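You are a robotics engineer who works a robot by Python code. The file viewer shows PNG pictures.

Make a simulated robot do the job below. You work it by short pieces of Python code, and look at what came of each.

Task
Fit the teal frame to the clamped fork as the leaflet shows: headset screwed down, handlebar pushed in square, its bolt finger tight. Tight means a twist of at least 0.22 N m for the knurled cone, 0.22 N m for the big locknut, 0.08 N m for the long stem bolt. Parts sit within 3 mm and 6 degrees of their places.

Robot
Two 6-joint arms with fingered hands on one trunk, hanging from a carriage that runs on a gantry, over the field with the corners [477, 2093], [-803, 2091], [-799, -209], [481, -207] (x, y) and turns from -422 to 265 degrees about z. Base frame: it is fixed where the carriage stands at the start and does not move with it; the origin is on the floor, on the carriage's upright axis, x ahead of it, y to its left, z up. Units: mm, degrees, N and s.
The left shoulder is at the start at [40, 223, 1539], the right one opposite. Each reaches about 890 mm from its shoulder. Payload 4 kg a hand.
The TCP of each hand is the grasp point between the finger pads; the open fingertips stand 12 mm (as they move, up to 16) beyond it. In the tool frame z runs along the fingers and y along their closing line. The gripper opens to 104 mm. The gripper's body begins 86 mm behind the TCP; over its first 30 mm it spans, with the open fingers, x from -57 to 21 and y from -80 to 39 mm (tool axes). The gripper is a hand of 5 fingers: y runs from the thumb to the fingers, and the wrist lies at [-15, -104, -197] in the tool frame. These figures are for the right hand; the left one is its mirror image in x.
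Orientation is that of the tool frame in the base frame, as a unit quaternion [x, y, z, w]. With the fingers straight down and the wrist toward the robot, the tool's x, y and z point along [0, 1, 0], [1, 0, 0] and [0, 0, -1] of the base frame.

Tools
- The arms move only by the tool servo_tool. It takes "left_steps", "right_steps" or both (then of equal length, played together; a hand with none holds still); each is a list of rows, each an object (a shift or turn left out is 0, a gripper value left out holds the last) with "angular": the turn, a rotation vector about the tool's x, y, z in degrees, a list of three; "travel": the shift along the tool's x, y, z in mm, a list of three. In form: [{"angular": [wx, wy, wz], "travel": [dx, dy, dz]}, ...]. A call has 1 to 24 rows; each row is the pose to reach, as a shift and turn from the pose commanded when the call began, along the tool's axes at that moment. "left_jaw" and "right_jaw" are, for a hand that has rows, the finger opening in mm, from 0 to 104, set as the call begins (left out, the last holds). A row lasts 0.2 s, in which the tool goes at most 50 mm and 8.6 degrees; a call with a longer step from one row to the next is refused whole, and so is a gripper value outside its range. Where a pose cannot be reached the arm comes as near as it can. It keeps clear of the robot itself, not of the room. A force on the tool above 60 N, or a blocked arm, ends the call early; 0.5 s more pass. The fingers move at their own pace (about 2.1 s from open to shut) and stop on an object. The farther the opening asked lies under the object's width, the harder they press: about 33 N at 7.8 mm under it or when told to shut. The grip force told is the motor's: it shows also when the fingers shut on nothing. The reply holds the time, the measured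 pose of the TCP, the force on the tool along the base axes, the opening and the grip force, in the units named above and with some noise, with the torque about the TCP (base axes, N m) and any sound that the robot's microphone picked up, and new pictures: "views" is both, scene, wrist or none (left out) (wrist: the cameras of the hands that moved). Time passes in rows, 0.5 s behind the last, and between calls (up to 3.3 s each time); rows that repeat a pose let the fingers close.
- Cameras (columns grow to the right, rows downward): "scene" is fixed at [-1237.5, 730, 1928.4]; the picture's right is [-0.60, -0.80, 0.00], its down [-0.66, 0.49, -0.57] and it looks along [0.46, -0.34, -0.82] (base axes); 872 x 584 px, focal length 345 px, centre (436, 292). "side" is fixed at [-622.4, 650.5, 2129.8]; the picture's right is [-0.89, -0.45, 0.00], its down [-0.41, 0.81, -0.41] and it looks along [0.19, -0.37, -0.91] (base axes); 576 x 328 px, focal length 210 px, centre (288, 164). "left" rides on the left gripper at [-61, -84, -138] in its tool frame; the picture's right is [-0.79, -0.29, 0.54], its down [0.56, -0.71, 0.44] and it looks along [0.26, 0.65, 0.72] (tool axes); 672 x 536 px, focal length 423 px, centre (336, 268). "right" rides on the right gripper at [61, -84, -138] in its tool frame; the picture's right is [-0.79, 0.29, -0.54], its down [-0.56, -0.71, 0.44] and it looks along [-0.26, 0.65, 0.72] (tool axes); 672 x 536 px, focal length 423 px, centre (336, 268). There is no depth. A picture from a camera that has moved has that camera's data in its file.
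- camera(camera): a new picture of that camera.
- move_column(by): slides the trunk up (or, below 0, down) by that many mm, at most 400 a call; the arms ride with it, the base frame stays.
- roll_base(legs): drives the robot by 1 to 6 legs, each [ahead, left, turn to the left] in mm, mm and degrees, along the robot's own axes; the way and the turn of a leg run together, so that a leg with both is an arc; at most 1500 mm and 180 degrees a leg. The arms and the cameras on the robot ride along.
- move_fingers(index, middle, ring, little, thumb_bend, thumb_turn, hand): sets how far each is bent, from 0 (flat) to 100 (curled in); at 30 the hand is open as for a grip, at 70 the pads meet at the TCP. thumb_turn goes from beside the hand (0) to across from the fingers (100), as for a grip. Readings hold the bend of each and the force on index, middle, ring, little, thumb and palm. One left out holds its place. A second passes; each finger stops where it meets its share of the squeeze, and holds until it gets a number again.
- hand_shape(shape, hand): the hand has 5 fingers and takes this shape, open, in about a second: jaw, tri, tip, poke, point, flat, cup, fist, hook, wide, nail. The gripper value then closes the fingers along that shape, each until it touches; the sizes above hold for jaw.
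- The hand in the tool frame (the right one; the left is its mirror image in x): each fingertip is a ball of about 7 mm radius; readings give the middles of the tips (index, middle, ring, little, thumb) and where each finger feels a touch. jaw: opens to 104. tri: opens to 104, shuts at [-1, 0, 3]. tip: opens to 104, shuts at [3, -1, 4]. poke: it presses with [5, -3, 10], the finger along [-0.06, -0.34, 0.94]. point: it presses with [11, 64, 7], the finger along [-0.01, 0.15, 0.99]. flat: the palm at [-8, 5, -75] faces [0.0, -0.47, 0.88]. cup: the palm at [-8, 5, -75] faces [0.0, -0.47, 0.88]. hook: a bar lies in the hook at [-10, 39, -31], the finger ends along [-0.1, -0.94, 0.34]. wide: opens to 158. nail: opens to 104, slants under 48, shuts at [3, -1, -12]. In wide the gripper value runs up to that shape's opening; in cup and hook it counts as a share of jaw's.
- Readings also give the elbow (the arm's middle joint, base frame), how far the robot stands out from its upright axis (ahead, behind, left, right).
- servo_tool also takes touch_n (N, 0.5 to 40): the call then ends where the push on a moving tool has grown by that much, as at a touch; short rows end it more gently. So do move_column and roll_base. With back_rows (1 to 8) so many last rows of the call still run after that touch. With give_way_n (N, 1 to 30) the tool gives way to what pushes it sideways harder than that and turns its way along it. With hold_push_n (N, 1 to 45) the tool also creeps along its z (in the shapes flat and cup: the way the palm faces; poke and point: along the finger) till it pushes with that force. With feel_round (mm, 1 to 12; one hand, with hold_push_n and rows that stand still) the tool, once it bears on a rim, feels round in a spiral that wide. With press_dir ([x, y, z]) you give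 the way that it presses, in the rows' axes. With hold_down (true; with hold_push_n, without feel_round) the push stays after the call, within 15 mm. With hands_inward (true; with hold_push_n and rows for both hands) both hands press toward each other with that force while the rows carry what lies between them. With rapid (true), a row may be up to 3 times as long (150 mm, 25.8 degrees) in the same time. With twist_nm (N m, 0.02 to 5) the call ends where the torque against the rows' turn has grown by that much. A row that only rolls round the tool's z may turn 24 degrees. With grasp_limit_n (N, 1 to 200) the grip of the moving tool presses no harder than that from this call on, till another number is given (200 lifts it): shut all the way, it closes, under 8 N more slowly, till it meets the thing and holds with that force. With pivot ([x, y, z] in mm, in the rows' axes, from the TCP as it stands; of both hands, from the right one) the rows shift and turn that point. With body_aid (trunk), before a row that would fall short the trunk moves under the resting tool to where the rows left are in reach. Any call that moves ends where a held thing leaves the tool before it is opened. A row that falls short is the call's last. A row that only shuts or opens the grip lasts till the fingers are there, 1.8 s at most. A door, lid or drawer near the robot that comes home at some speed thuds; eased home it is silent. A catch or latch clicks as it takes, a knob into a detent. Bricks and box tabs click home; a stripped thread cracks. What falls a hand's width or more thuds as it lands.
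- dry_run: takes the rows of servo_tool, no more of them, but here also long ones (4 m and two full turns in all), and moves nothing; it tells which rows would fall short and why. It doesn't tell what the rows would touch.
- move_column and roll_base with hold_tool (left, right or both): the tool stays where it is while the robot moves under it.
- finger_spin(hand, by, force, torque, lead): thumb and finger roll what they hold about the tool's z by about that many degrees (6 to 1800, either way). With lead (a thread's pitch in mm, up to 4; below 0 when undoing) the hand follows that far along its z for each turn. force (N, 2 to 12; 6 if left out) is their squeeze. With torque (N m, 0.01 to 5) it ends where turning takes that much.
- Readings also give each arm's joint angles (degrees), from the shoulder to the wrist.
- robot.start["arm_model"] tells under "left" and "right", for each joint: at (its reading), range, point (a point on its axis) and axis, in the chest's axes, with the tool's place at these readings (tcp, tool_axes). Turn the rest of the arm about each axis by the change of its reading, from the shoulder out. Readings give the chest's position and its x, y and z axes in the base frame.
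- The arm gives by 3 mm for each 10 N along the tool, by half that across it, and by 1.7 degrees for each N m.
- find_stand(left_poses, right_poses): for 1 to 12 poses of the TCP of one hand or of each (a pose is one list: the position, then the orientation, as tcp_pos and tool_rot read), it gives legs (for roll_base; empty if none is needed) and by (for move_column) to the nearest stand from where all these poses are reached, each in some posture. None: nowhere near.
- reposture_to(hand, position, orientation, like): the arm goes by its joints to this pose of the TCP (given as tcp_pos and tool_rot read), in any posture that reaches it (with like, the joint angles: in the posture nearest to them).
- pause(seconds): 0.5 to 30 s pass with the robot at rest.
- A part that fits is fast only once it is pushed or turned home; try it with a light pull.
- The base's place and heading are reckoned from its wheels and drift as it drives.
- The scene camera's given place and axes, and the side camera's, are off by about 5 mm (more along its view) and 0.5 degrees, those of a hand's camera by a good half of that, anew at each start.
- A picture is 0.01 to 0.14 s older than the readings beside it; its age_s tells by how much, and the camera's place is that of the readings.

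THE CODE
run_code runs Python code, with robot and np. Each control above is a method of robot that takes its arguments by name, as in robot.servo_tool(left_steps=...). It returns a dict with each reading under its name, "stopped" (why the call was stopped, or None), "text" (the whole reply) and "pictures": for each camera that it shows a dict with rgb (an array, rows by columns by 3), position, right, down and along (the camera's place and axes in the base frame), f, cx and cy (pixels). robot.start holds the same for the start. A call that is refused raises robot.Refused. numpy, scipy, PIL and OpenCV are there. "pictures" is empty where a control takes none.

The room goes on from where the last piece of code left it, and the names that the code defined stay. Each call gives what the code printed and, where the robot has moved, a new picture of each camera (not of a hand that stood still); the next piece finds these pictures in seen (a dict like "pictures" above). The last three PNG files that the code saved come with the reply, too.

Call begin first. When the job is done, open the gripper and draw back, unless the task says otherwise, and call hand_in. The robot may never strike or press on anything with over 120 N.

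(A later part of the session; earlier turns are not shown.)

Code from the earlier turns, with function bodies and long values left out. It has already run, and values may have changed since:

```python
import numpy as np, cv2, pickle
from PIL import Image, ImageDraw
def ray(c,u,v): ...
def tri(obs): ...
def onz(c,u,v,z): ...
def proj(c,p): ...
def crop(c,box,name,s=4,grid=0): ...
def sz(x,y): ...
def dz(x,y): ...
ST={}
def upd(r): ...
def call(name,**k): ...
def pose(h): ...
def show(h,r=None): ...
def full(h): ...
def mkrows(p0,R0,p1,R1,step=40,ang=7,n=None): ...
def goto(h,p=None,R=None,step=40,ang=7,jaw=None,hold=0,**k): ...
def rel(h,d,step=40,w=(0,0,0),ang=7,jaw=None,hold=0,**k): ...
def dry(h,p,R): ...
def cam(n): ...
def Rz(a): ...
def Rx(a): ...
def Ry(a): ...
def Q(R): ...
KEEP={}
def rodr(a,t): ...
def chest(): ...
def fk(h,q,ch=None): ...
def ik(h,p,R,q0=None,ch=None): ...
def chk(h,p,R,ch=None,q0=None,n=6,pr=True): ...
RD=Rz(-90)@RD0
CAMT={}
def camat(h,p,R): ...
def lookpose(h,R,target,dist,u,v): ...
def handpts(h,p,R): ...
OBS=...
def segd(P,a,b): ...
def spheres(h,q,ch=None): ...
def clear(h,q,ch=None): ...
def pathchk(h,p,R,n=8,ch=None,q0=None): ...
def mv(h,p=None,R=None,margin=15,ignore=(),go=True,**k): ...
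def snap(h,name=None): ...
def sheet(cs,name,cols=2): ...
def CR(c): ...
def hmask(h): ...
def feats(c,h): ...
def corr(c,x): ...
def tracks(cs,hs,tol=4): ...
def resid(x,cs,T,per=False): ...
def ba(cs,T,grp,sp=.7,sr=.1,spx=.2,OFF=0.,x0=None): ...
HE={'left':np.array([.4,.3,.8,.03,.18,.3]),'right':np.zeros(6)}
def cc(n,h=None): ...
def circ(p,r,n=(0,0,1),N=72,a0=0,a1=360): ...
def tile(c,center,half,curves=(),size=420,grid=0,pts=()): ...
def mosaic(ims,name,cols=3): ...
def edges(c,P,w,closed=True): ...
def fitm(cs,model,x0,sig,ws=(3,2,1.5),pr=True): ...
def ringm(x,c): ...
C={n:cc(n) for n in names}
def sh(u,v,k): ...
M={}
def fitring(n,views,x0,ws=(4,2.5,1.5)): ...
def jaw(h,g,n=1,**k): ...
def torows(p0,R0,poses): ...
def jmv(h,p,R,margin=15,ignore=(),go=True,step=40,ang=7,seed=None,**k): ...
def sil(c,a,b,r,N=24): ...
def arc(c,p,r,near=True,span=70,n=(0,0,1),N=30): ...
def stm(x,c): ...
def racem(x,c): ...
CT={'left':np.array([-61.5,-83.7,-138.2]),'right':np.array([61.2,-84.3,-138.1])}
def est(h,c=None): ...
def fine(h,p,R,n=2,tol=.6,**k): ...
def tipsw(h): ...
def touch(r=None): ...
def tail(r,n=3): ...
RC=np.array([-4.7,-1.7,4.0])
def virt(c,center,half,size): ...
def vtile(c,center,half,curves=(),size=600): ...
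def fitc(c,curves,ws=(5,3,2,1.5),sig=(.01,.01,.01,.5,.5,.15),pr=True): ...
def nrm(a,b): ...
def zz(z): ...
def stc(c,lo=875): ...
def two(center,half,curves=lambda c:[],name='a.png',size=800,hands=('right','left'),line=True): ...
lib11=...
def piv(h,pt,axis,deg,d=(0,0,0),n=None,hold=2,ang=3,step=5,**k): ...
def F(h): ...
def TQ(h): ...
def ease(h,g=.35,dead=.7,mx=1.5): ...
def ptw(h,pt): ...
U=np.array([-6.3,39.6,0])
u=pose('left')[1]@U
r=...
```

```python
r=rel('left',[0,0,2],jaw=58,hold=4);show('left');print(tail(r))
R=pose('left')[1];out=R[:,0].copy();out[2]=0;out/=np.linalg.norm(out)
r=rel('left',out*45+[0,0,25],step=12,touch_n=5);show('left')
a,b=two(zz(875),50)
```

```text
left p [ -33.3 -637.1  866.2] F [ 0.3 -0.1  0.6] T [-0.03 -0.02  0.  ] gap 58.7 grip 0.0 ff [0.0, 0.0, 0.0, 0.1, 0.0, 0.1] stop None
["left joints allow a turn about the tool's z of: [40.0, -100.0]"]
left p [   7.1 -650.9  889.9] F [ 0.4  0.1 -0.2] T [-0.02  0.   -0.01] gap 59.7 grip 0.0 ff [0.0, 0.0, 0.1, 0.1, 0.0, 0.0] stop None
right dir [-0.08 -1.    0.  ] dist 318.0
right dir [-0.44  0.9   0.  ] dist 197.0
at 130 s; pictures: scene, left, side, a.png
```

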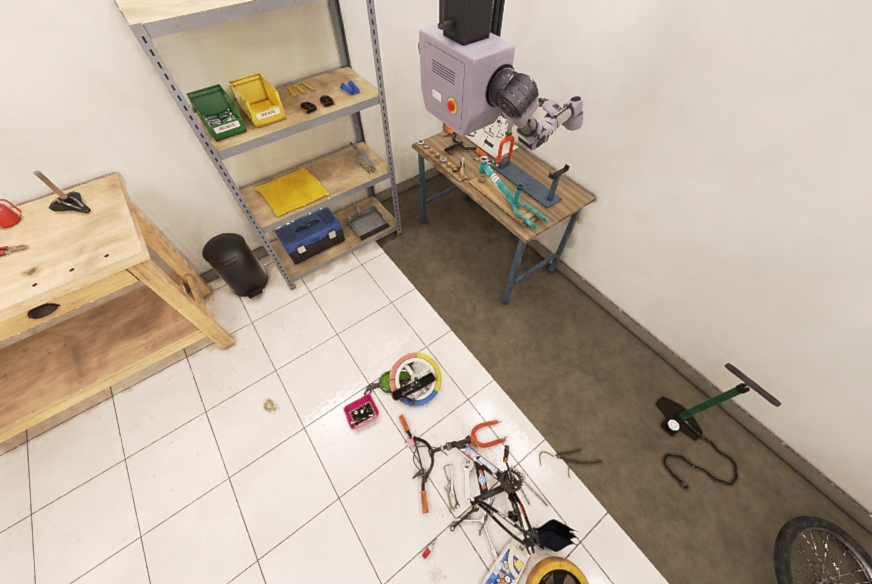

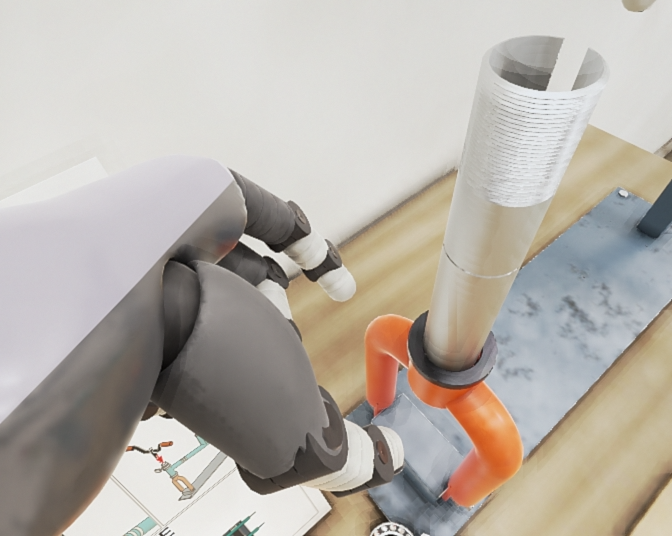

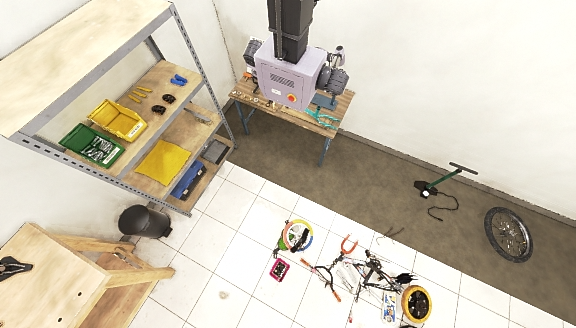

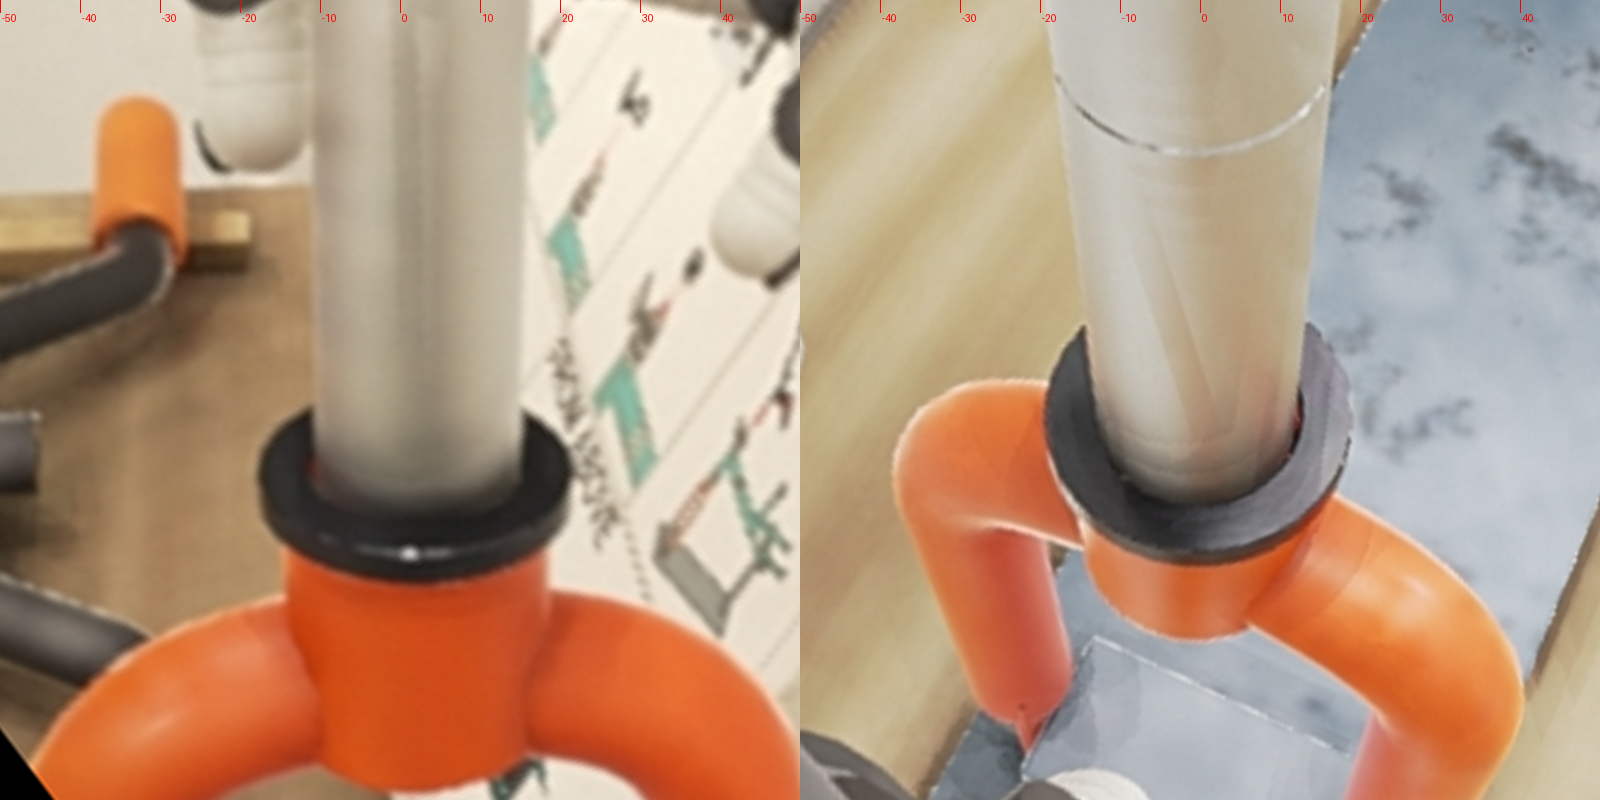

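```python
r=rel('left',out*30+[0,20,50],step=20,touch_n=6)
jmv('left',[70,-560,900],Rz(0)@RD);call('pause',seconds=.5);C['b1']=cc(snap('left','b1'))
jmv('left',[75,-545,790],Rz(5)@RD);call('pause',seconds=.5);C['b2']=cc(snap('left','b2'))
KEEP['rv1']=snap('right')
C['r4']=cc('r4')
def brgm(x,c): n=nrm(x[5],x[6]);return [circ(x[:3],x[3],n),circ(x[:3],x[4],n)]
cs=[C[n] for n in('b1','b2','c0','c1','c2','c6')]
x=fitm(cs,brgm,[24.5,-592,663,20.6,13.3,12,0],[4,4,4,1,1,10,10]);M['brg2']=x
mosaic([vtile(c,x[:3],45,brgm(x,c),500) for c in cs],'a.png',3)
```

```text
jmv left [  70. -560.  900.] q [ -4.  13.   0. 110.  10. -68.   5.] {'fork': (43, 0)}  zmin 893
fit [  24.78 -592.01  665.91   20.63   12.56   13.88    0.72] res 0.27 871
at 137 s; pictures: scene, left, side, a.png
```

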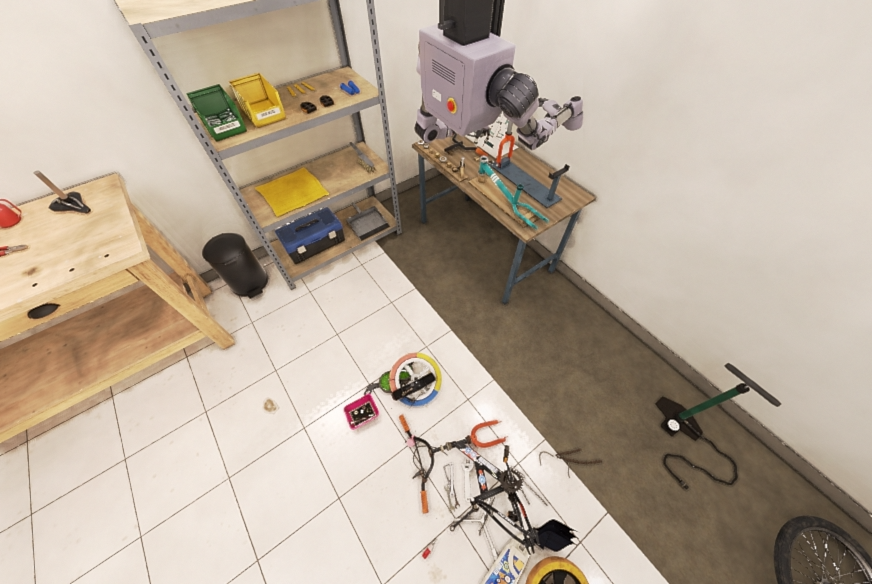

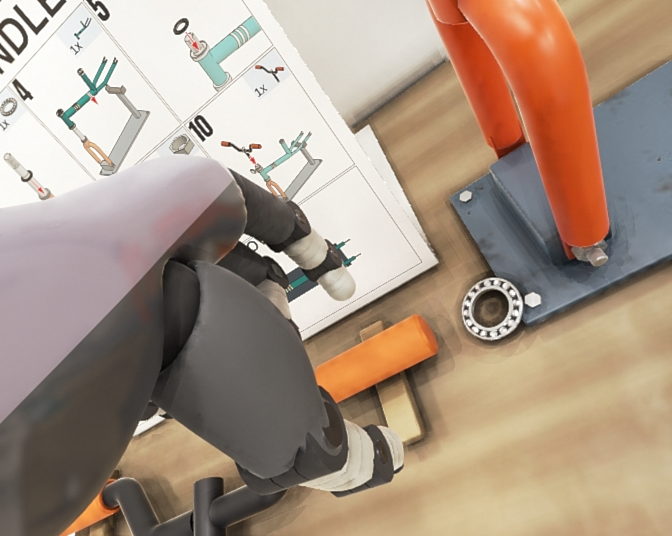

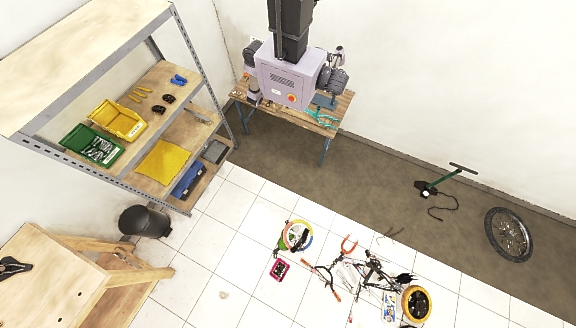

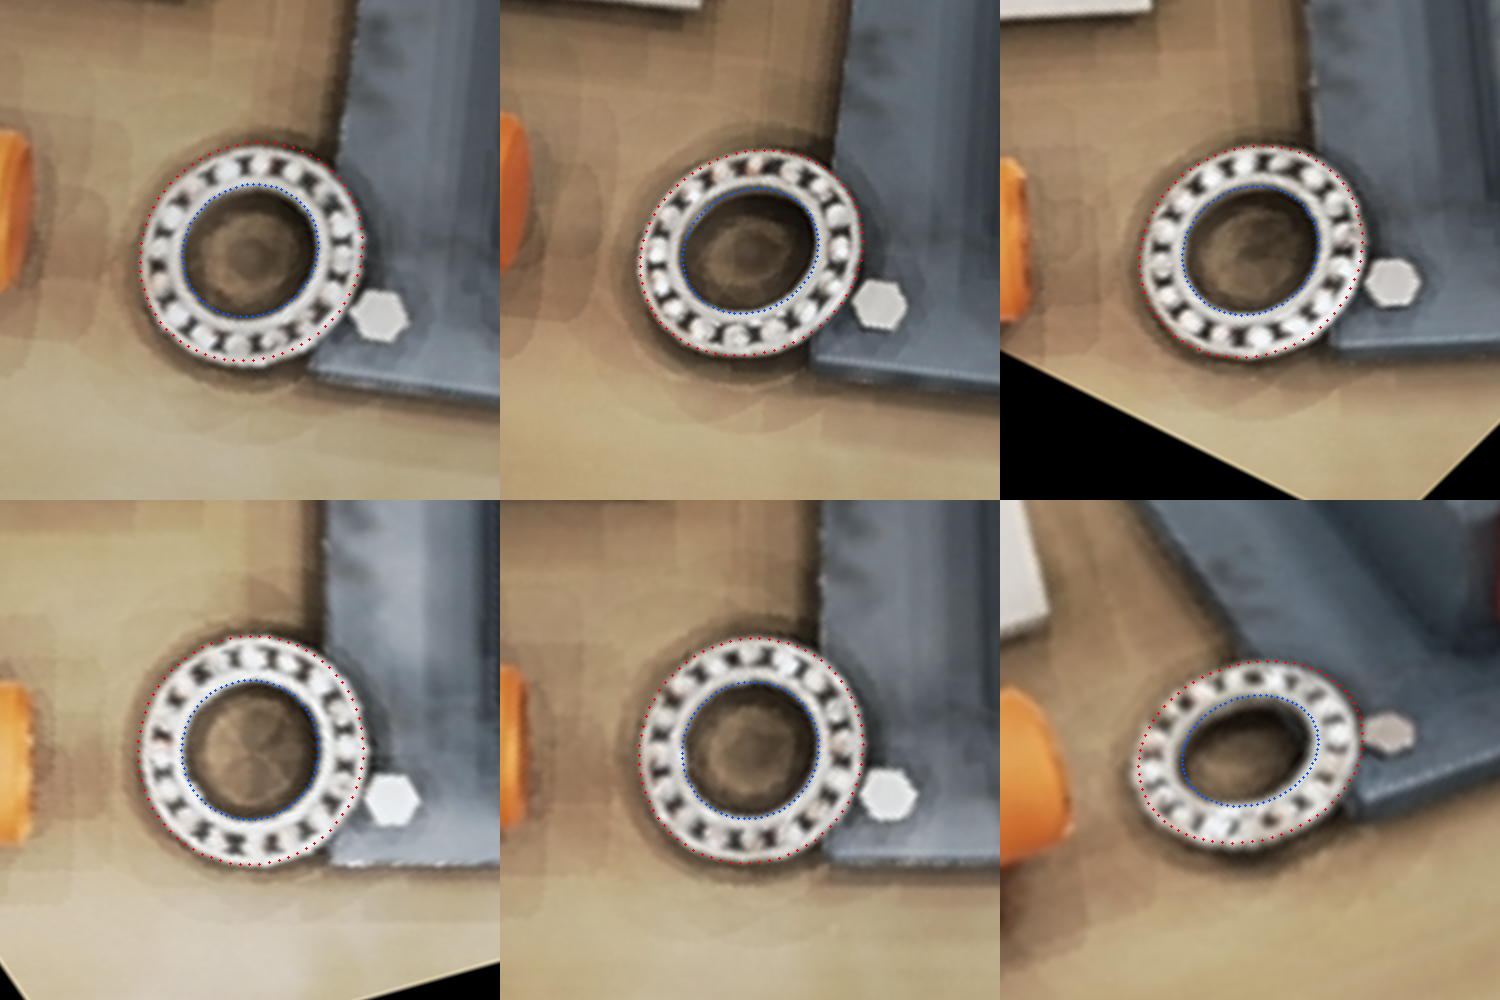

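```python
print(tri([(C['b2'],428,334),(C['c2'],483,348),(C['c3'],604,282),(C['q0'],659,220),(C['c6'],345,141)]))
print('stem top',tri([(C['c3'],390,283),(C['q0'],433,290),(C['c5'],539,58),(C['r2'],573,14)]))
print('stem end',tri([(C['c4'],592,210),(C['c5'],573,204),(C['r2'],545,249),(C['q0'],439,423)]))
print('far grip end',tri([(C['c4'],473,86),(C['c5'],330,120),(C['r2'],305,82),(C['q0'],284,299)]))
mosaic([crop(C[n],(0,0,672,536),None,1.2,40) for n in('b1','r1','q0','c5')],'a.png',2)
```

```text
(array([  64.8 , -588.61,  679.68]), array([1.39, 0.78, 1.38, 1.22, 1.73]))
stem top (array([ 259.64, -560.23,  689.59]), array([1.36, 1.73, 2.14, 2.05]))
stem end (array([ 261.02, -430.66,  682.74]), array([2.82, 1.27, 2.34, 0.41]))
far grip end (array([ 459.94, -586.19,  686.  ]), array([1.1 , 1.91, 0.89, 1.93]))
at 137 s; pictures: a.png
```

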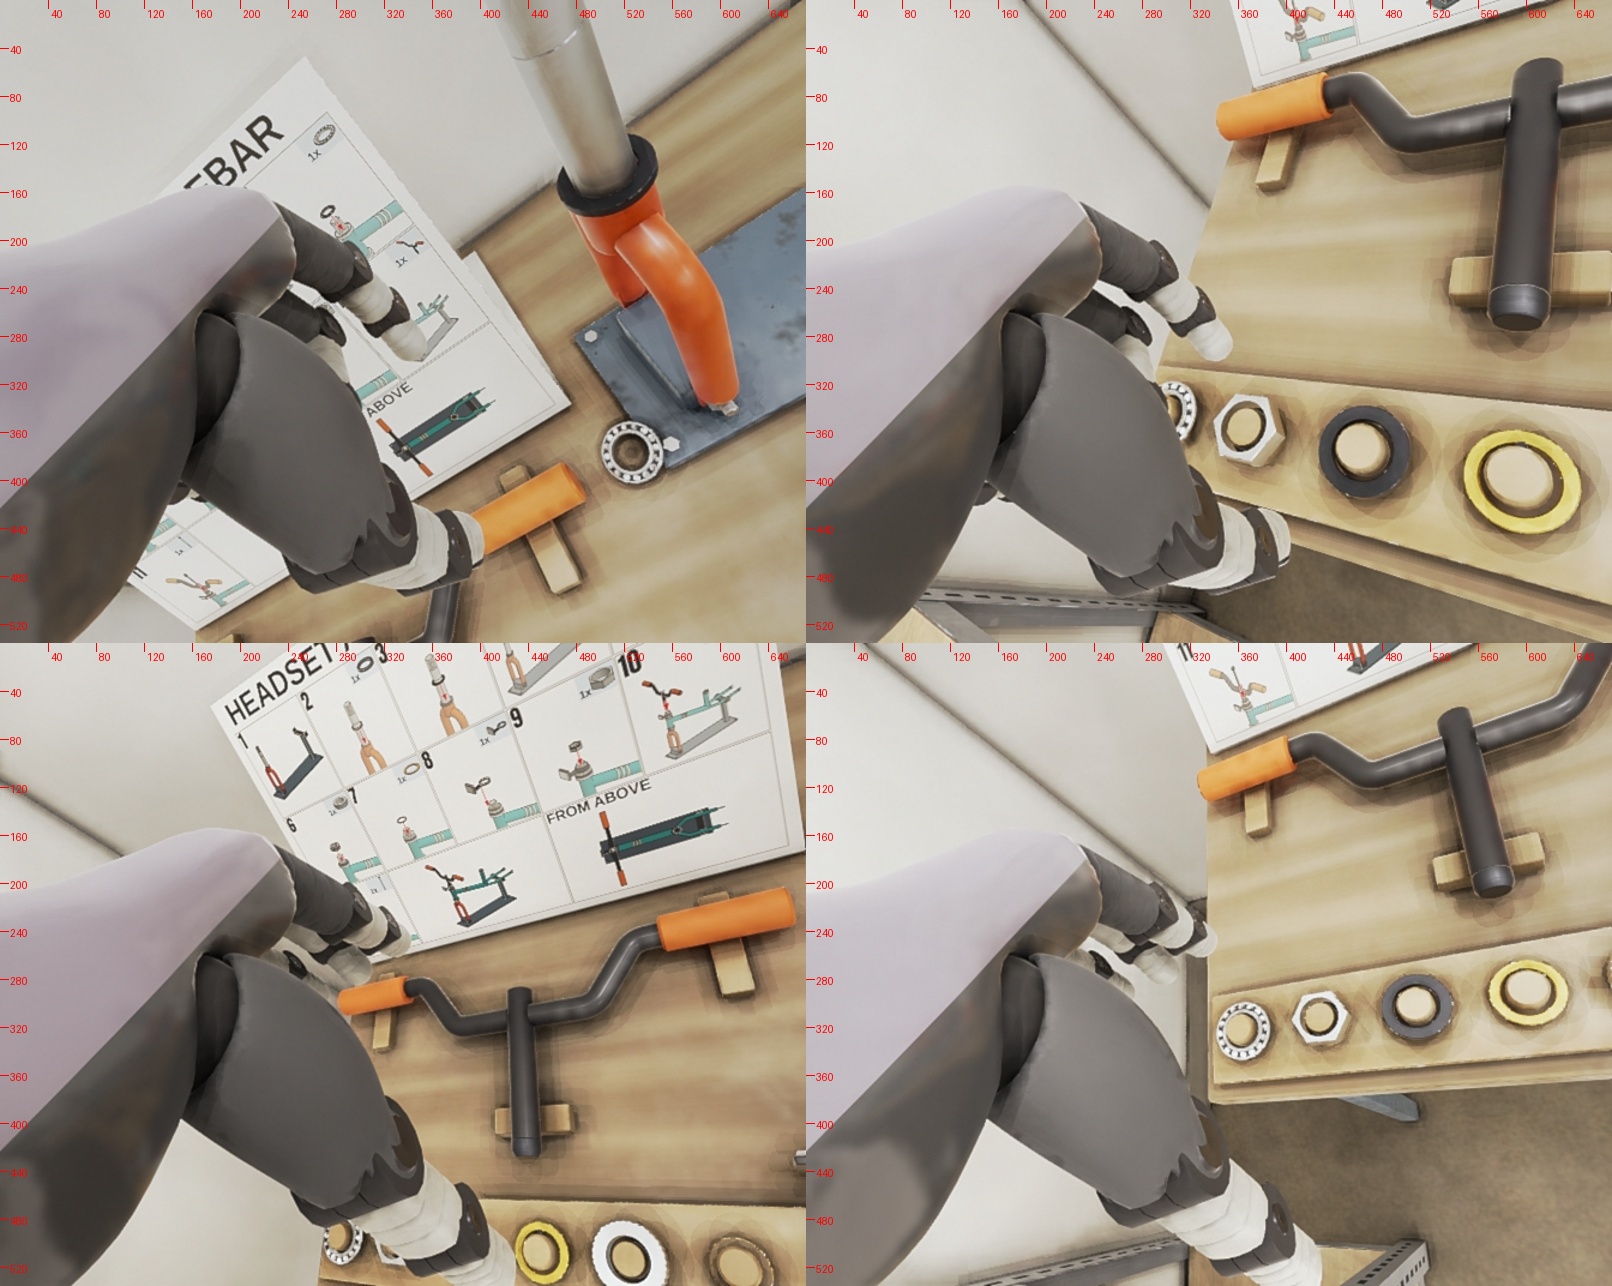

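```python
OBS['bar']=([75,-588,680],[450,-588,680],13);OBS['stem']=([261,-435,680],[261,-560,680],12)
R=Rz(8.5)@RD;PC=np.array([-4.2,-1.5,3.5])
tg=np.array([24.1,-592,663.2])-R@PC
mv('left',tg+[0,0,60],R,margin=5,step=20)
fine('left',tg+[0,0,25],R,touch_n=4)
c=cc(snap('left','b3'));x=M['brg2']
tp=tipsw('left')
mosaic([vtile(c,x[:3]+[0,0,10],55,brgm(x,c)+[circ(t,7,c['along'],20) for t in tp[[0,4]]]+[circ(t-[0,0,25],7,(0,0,1),20) for t in tp[[0,4]]],800)],'a.png');print(tp)
```

```text
mv left [  28. -593.  727.] q [  5.   0.   0.  67.  -8. -36.  14.] ikerr 0.0 {'fork': (37, 5), 'legA': (15, 5)} 
fine err [-0.04 -0.26  0.05] [0.01 0.31 0.49]
[[  25.15 -629.87  687.72]
 [  38.14 -588.87  739.16]
 [  53.43 -581.61  747.5 ]
 [  67.86 -577.31  754.04]
 [  23.03 -555.9   688.31]]
at 141 s; pictures: scene, left, side, a.png
```

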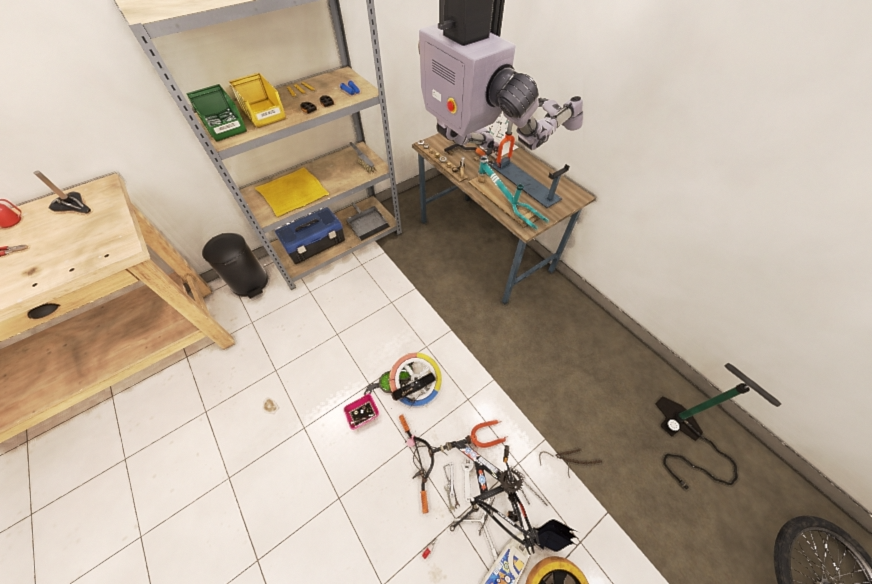

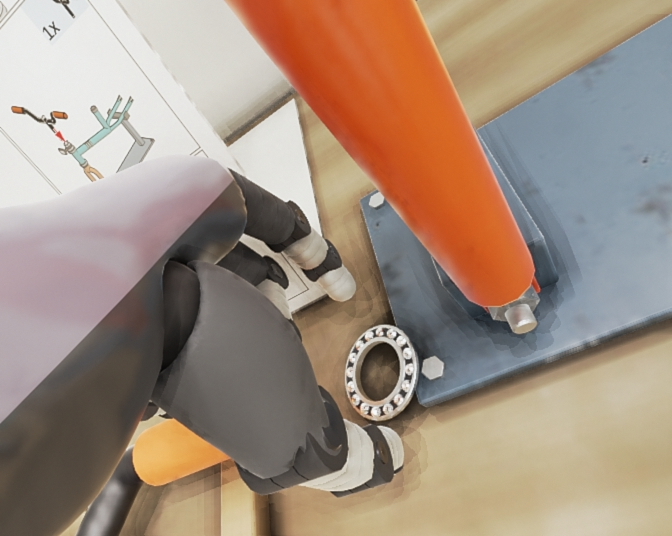

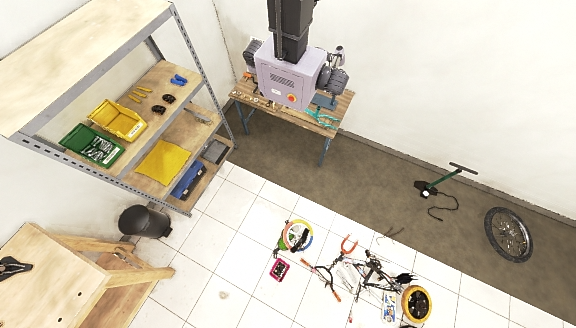

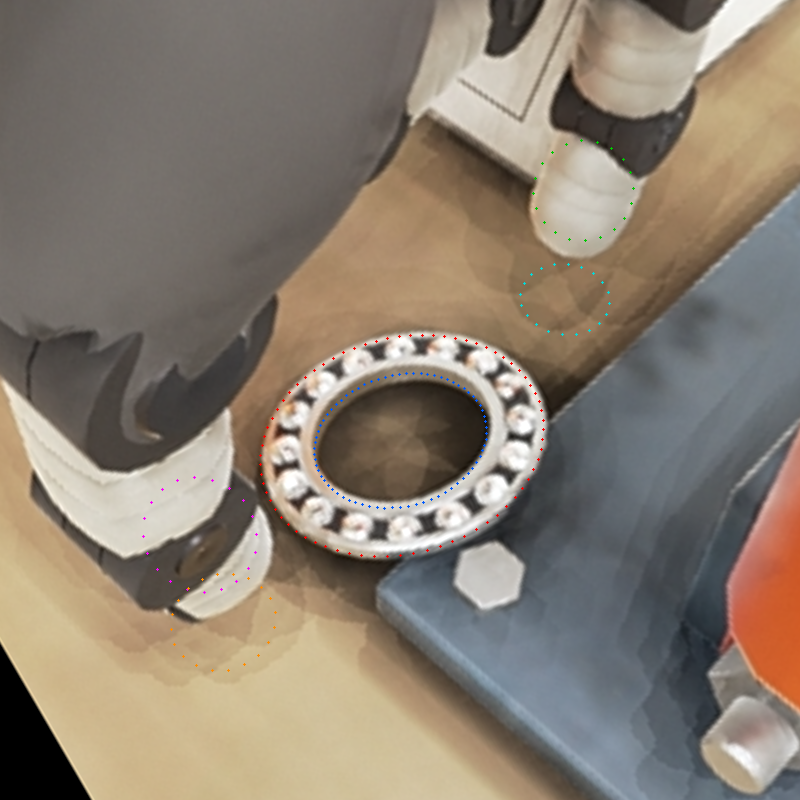

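```python
r=rel('left',[0,0,-16],step=4,touch_n=3)
r=rel('left',[0,0,-12],step=1.5,touch_n=2.5);show('left');print(tipsw('left')[[0,4]],tail(r)[:1])
c=cc(snap('left','b4'));tp=tipsw('left')
mosaic([vtile(c,x[:3],55,brgm(x,c)+[circ(t,7,c['along'],20) for t in tp[[0,4]]],800)],'a.png')
```

```text
STOP stopped in row 5 (left hand): the force on the tool changed by as much as was asked; the commanded pose now lies on the row's line, as far along as the tool got
left p [  29.  -593.4  672.7] F [0.5 0.8 0.7] T [-0.01 -0.01 -0.03] gap 58.9 grip 0.0 ff [0.7, 0.1, 0.0, 0.0, 0.0, 0.0] stop stopped in row 5 (left hand): the force on the tool changed by as much as was asked; the commanded pose now lies on the row's line, as far along as the tool got
[[  25.55 -629.47  668.82]
 [  22.96 -556.39  670.21]] ['left_touch: [[-12.7, 37.0, 12.2], -, -, -, -]']
at 143 s; pictures: scene, left, side, a.png
```

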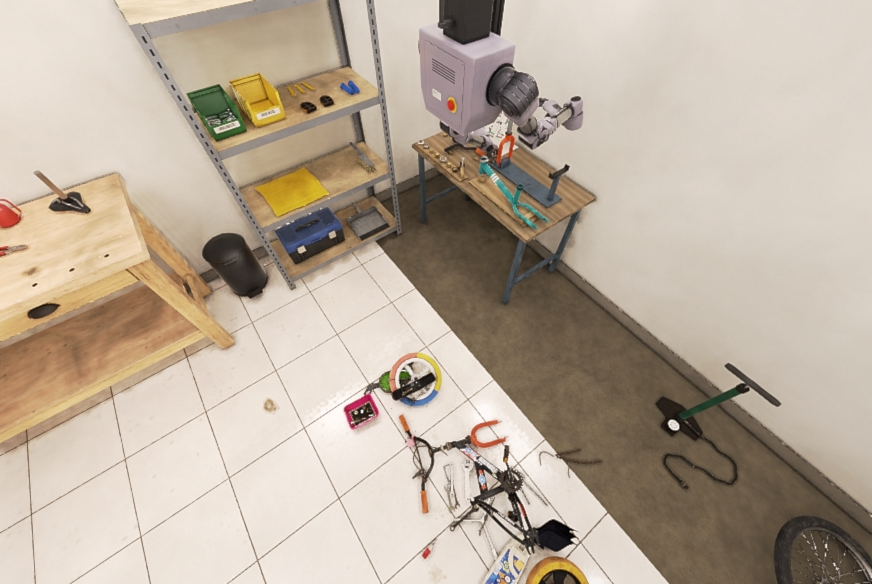

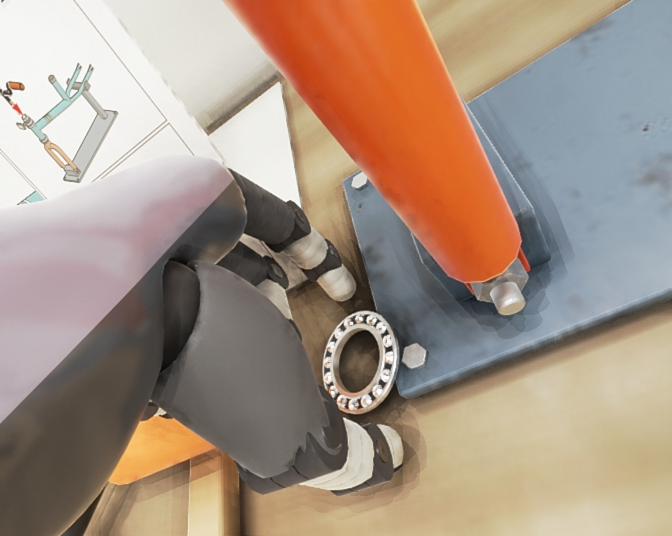

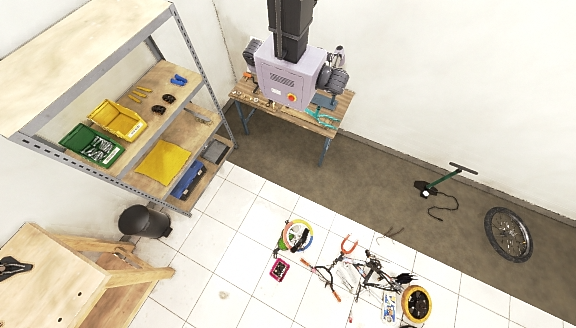

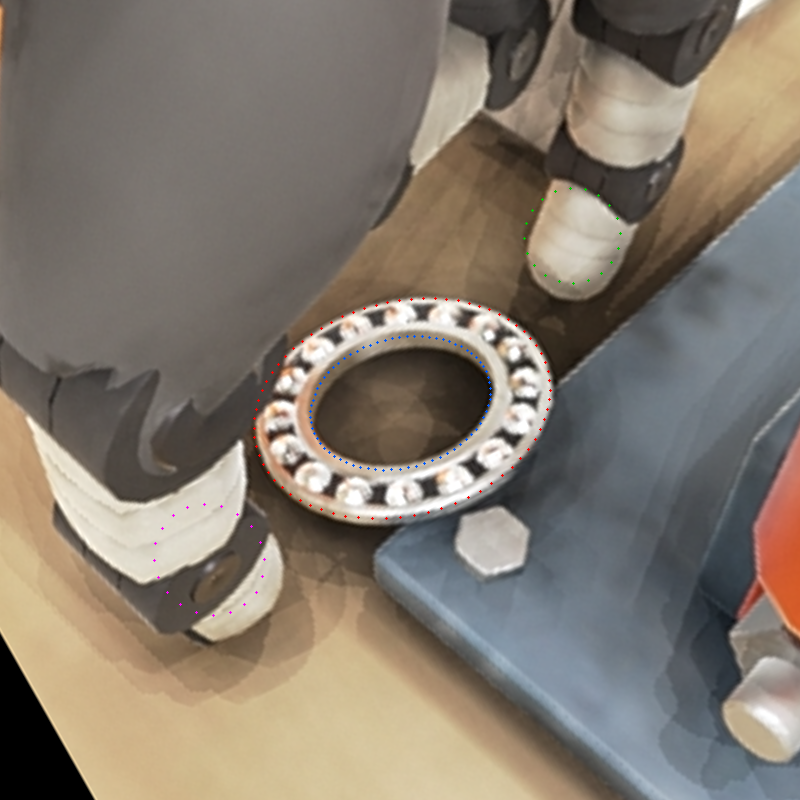

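```python
for n in('b3','b4'):C[n]=cc(n)
print('paper corner',tri([(C['b3'],296,98),(C['b4'],281,81),(C['b2'],370,125),(C['b1'],395,211)]))
print('bolt',tri([(C['b3'],433,367.5),(C['b4'],414.5,355.5),(C['b2'],533,300),(C['c0'],624,477.5),(C['c2'],553,318)]))
print(est('left',KEEP['b4'])[0],KEEP['b4']['tcp'])
# held race in the tool frame
c=dict(KEEP['r4']);t=CAMT['left'];c.update(position=CT['left'],right=t['right'],down=t['down'],along=t['along']);c.pop('_g',None);c=corr(c,HE['left'])
def heldm(x,c):
    n=-nrm(x[4],x[5]);return [arc(c,x[:3],x[3],False,80,n=n)]+[arc(c,x[:3],13.6,True,80,n=n),arc(c,x[:3]-5*n,13.2,False,70,n=n)]
xx=fitm([c],heldm,[-4.7,-1.7,1.5,20,0,0],[3,3,3,.1,3,3],(6,4,2,1.5))
im=crop(c,(290,250,430,450),None,5);d=ImageDraw.Draw(im)
for P in heldm(xx,c)+[circ(t,7,t-c['position'],30) for t in KEEP['r4']['tips'][[0,4]]]:
    for a_,b_ in (proj(c,P)+.5-[290,250])*5:d.ellipse([a_-1,b_-1,a_+1,b_+1],fill=(255,0,0))
im.save('a.png')
```

```text
paper corner (array([  40.88, -834.35,  660.88]), array([1.67, 1.12, 0.19, 2.55]))
bolt (array([   0.44, -583.65,  666.86]), array([0.47, 0.21, 0.39, 0.55, 0.47]))
[  28.74 -593.27  672.32] [  29.  -593.4  672.7]
fit [-4.93 -0.71  1.87 19.13  1.75  0.52] res 0.23 95
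at 143 s; pictures: a.png
```

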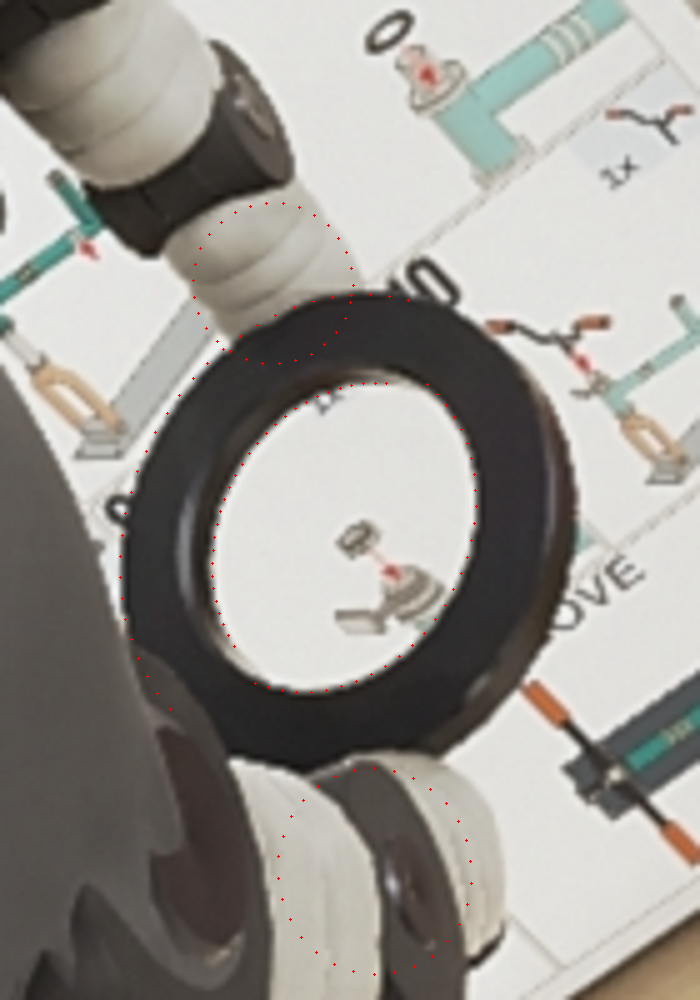

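```python
def brg3(x,c):
    n=nrm(x[5],x[6]);t=x[:3];b=t-n*x[7]
    return [arc(c,t,x[3],False,85,n=n,N=40),arc(c,t,x[4],True,80,n=n),arc(c,b,x[4],False,60,n=n),arc(c,b,x[3],True,70,n=n)]
cs=[C[n] for n in('b3','b4','b2','c1','c2','c6','b1')]
xx=fitm(cs,brg3,[24.8,-592,667,20.6,13,12,0,3.5],[4,4,4,1,1,10,10,2],(3,2,1.5));
mosaic([vtile(c,xx[:3],28,brg3(xx,c),600) for c in cs[:3]]+[vtile(c,xx[:3],28,[],600) for c in cs[:3]],'a.png',3)
mosaic([vtile(cc(n),[24,-592,665],40,[],600) for n in('rv1','a1')]+[vtile(C['c4'],[430,-366,678],30,[],600)],'b.png')
```

```text
fit [  25.13 -592.27  666.5    20.34   12.88   14.81   -0.4     2.55] res 0.26 910
at 143 s; pictures: a.png, b.png
```

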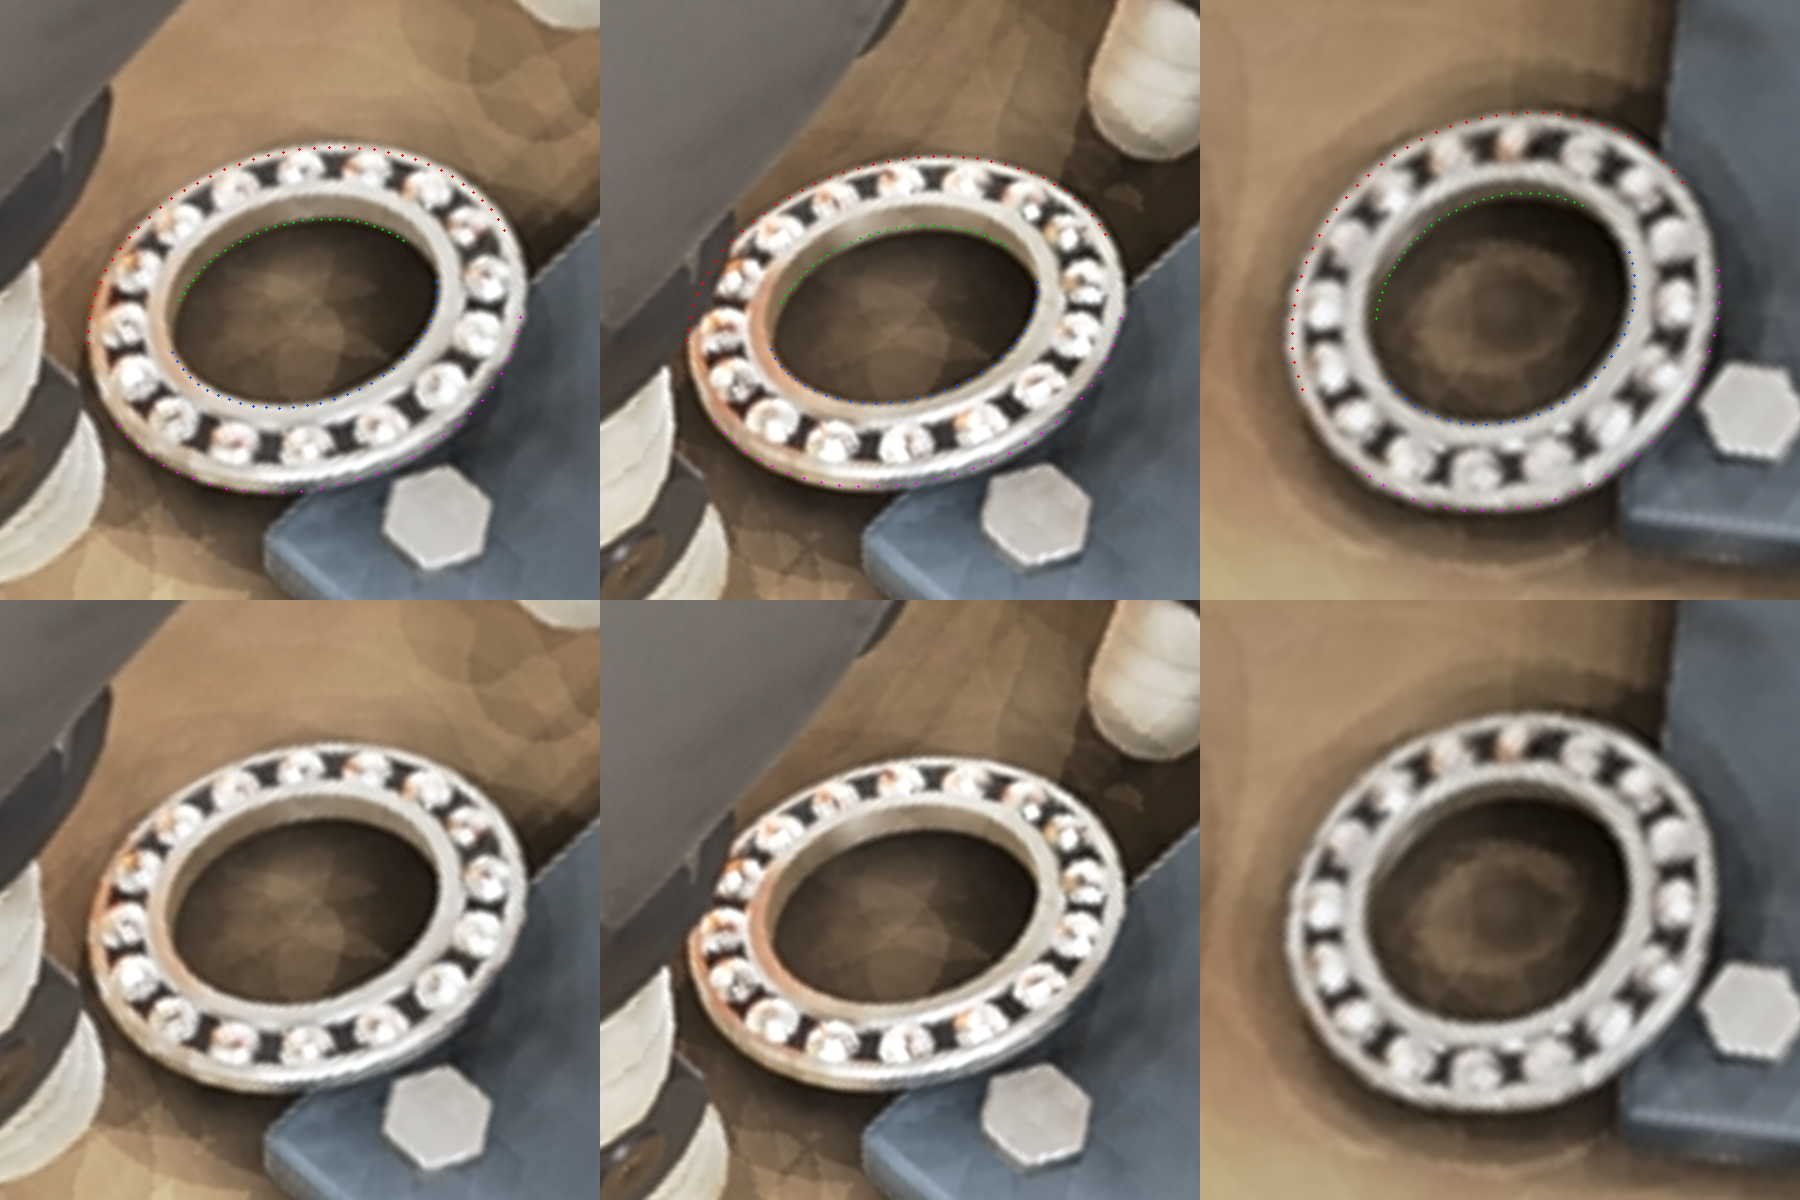

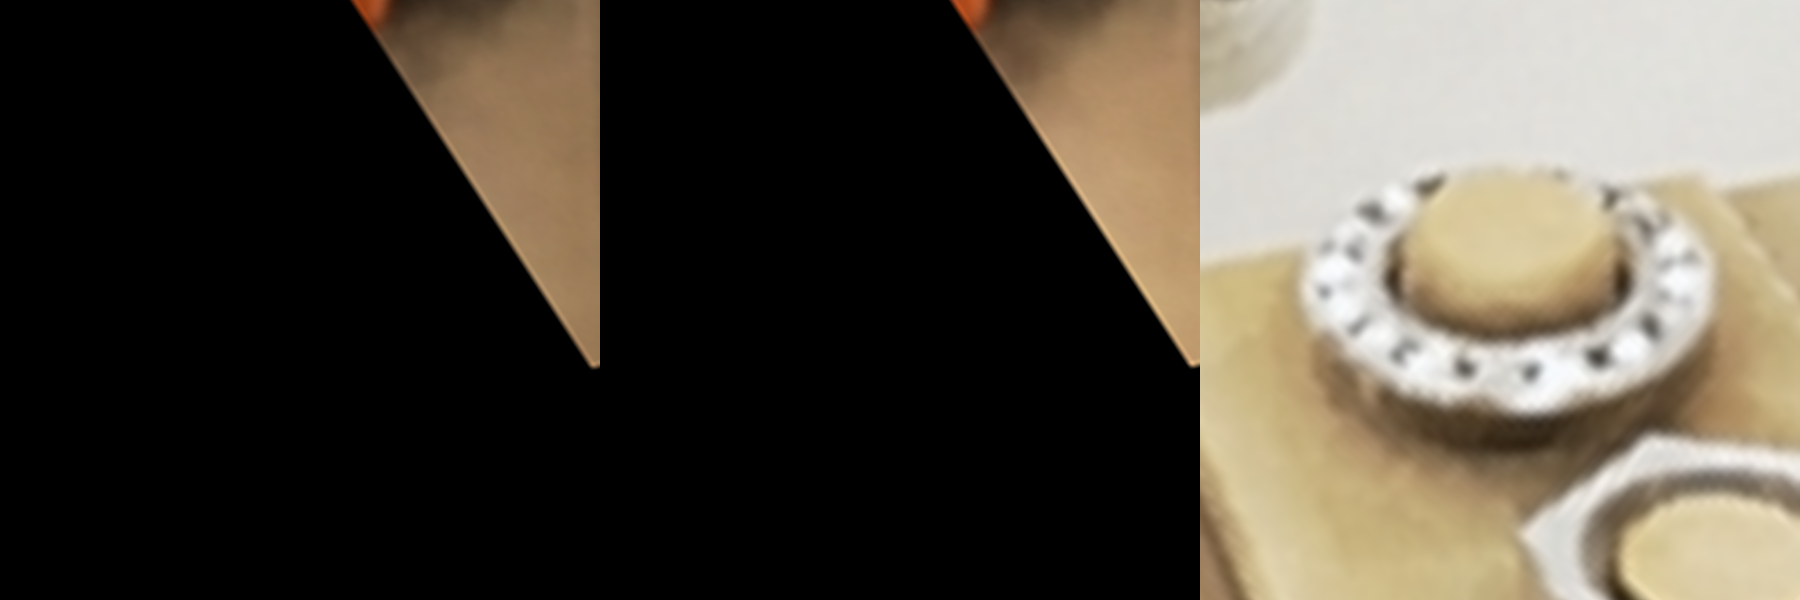

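```python
R=pose('left')[1]
piv('left',PC,R[:,0],-1.2,[0,0,1.5],left_jaw=46)
print(ST['left_fingertips'],ST['left_finger_gap'])
r=rel('left',[0,0,-6],step=1,touch_n=2.5);show('left');print(tipsw('left')[[0,4]],tail(r)[:1])
r=jaw('left',46,4,hold_push_n=2);show('left');print(tipsw('left')[[0,4]],tail(r))
c=cc(snap('left','b5'));tp=tipsw('left')
mosaic([vtile(c,xx[:3],45,brg3(xx,c)+[circ(t,7,c['along'],20) for t in tp[[0,4]]],800)],'a.png')
```

```text
[[-7.6, 26.8, 4.8], [9.6, -4.0, -47.6], [26.2, -8.2, -56.0], [42.2, -9.7, -63.2], [0.2, -31.0, 2.1]] 44.0
STOP stopped in row 3 (left hand): the force on the tool changed by as much as was asked; the commanded pose now lies on the row's line, as far along as the tool got
left p [  29.4 -592.7  672.8] F [ 0.  -0.9  0.1] T [ 0.02  0.   -0.01] gap 46.2 grip 0.1 ff [0.1, 0.0, 0.0, 0.0, 0.6, 0.1] stop stopped in row 3 (left hand): the force on the tool changed by as much as was asked; the commanded pose now lies on the row's line, as far along as the tool got
[[  26.42 -623.22  668.42]
 [  24.79 -562.09  670.13]] ['left_touch: [-, -, -, -, [-4.1, -34.8, 11.7]]']
left p [  29.2 -593.1  672.6] F [-0.4  0.5  3.3] T [0.14 0.07 0.01] gap 46.2 grip 0.1 ff [0.0, 0.1, 0.0, 0.1, 3.2, 0.0] stop None
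[[  26.22 -623.61  668.16]
 [  24.59 -562.48  670.  ]] ['left_touch: [-, -, -, -, [-3.2, -34.2, 11.3]]', "left joints allow a turn about the tool's z of: [0.0, 0.0]"]
at 146 s; pictures: scene, left, side, a.png
```

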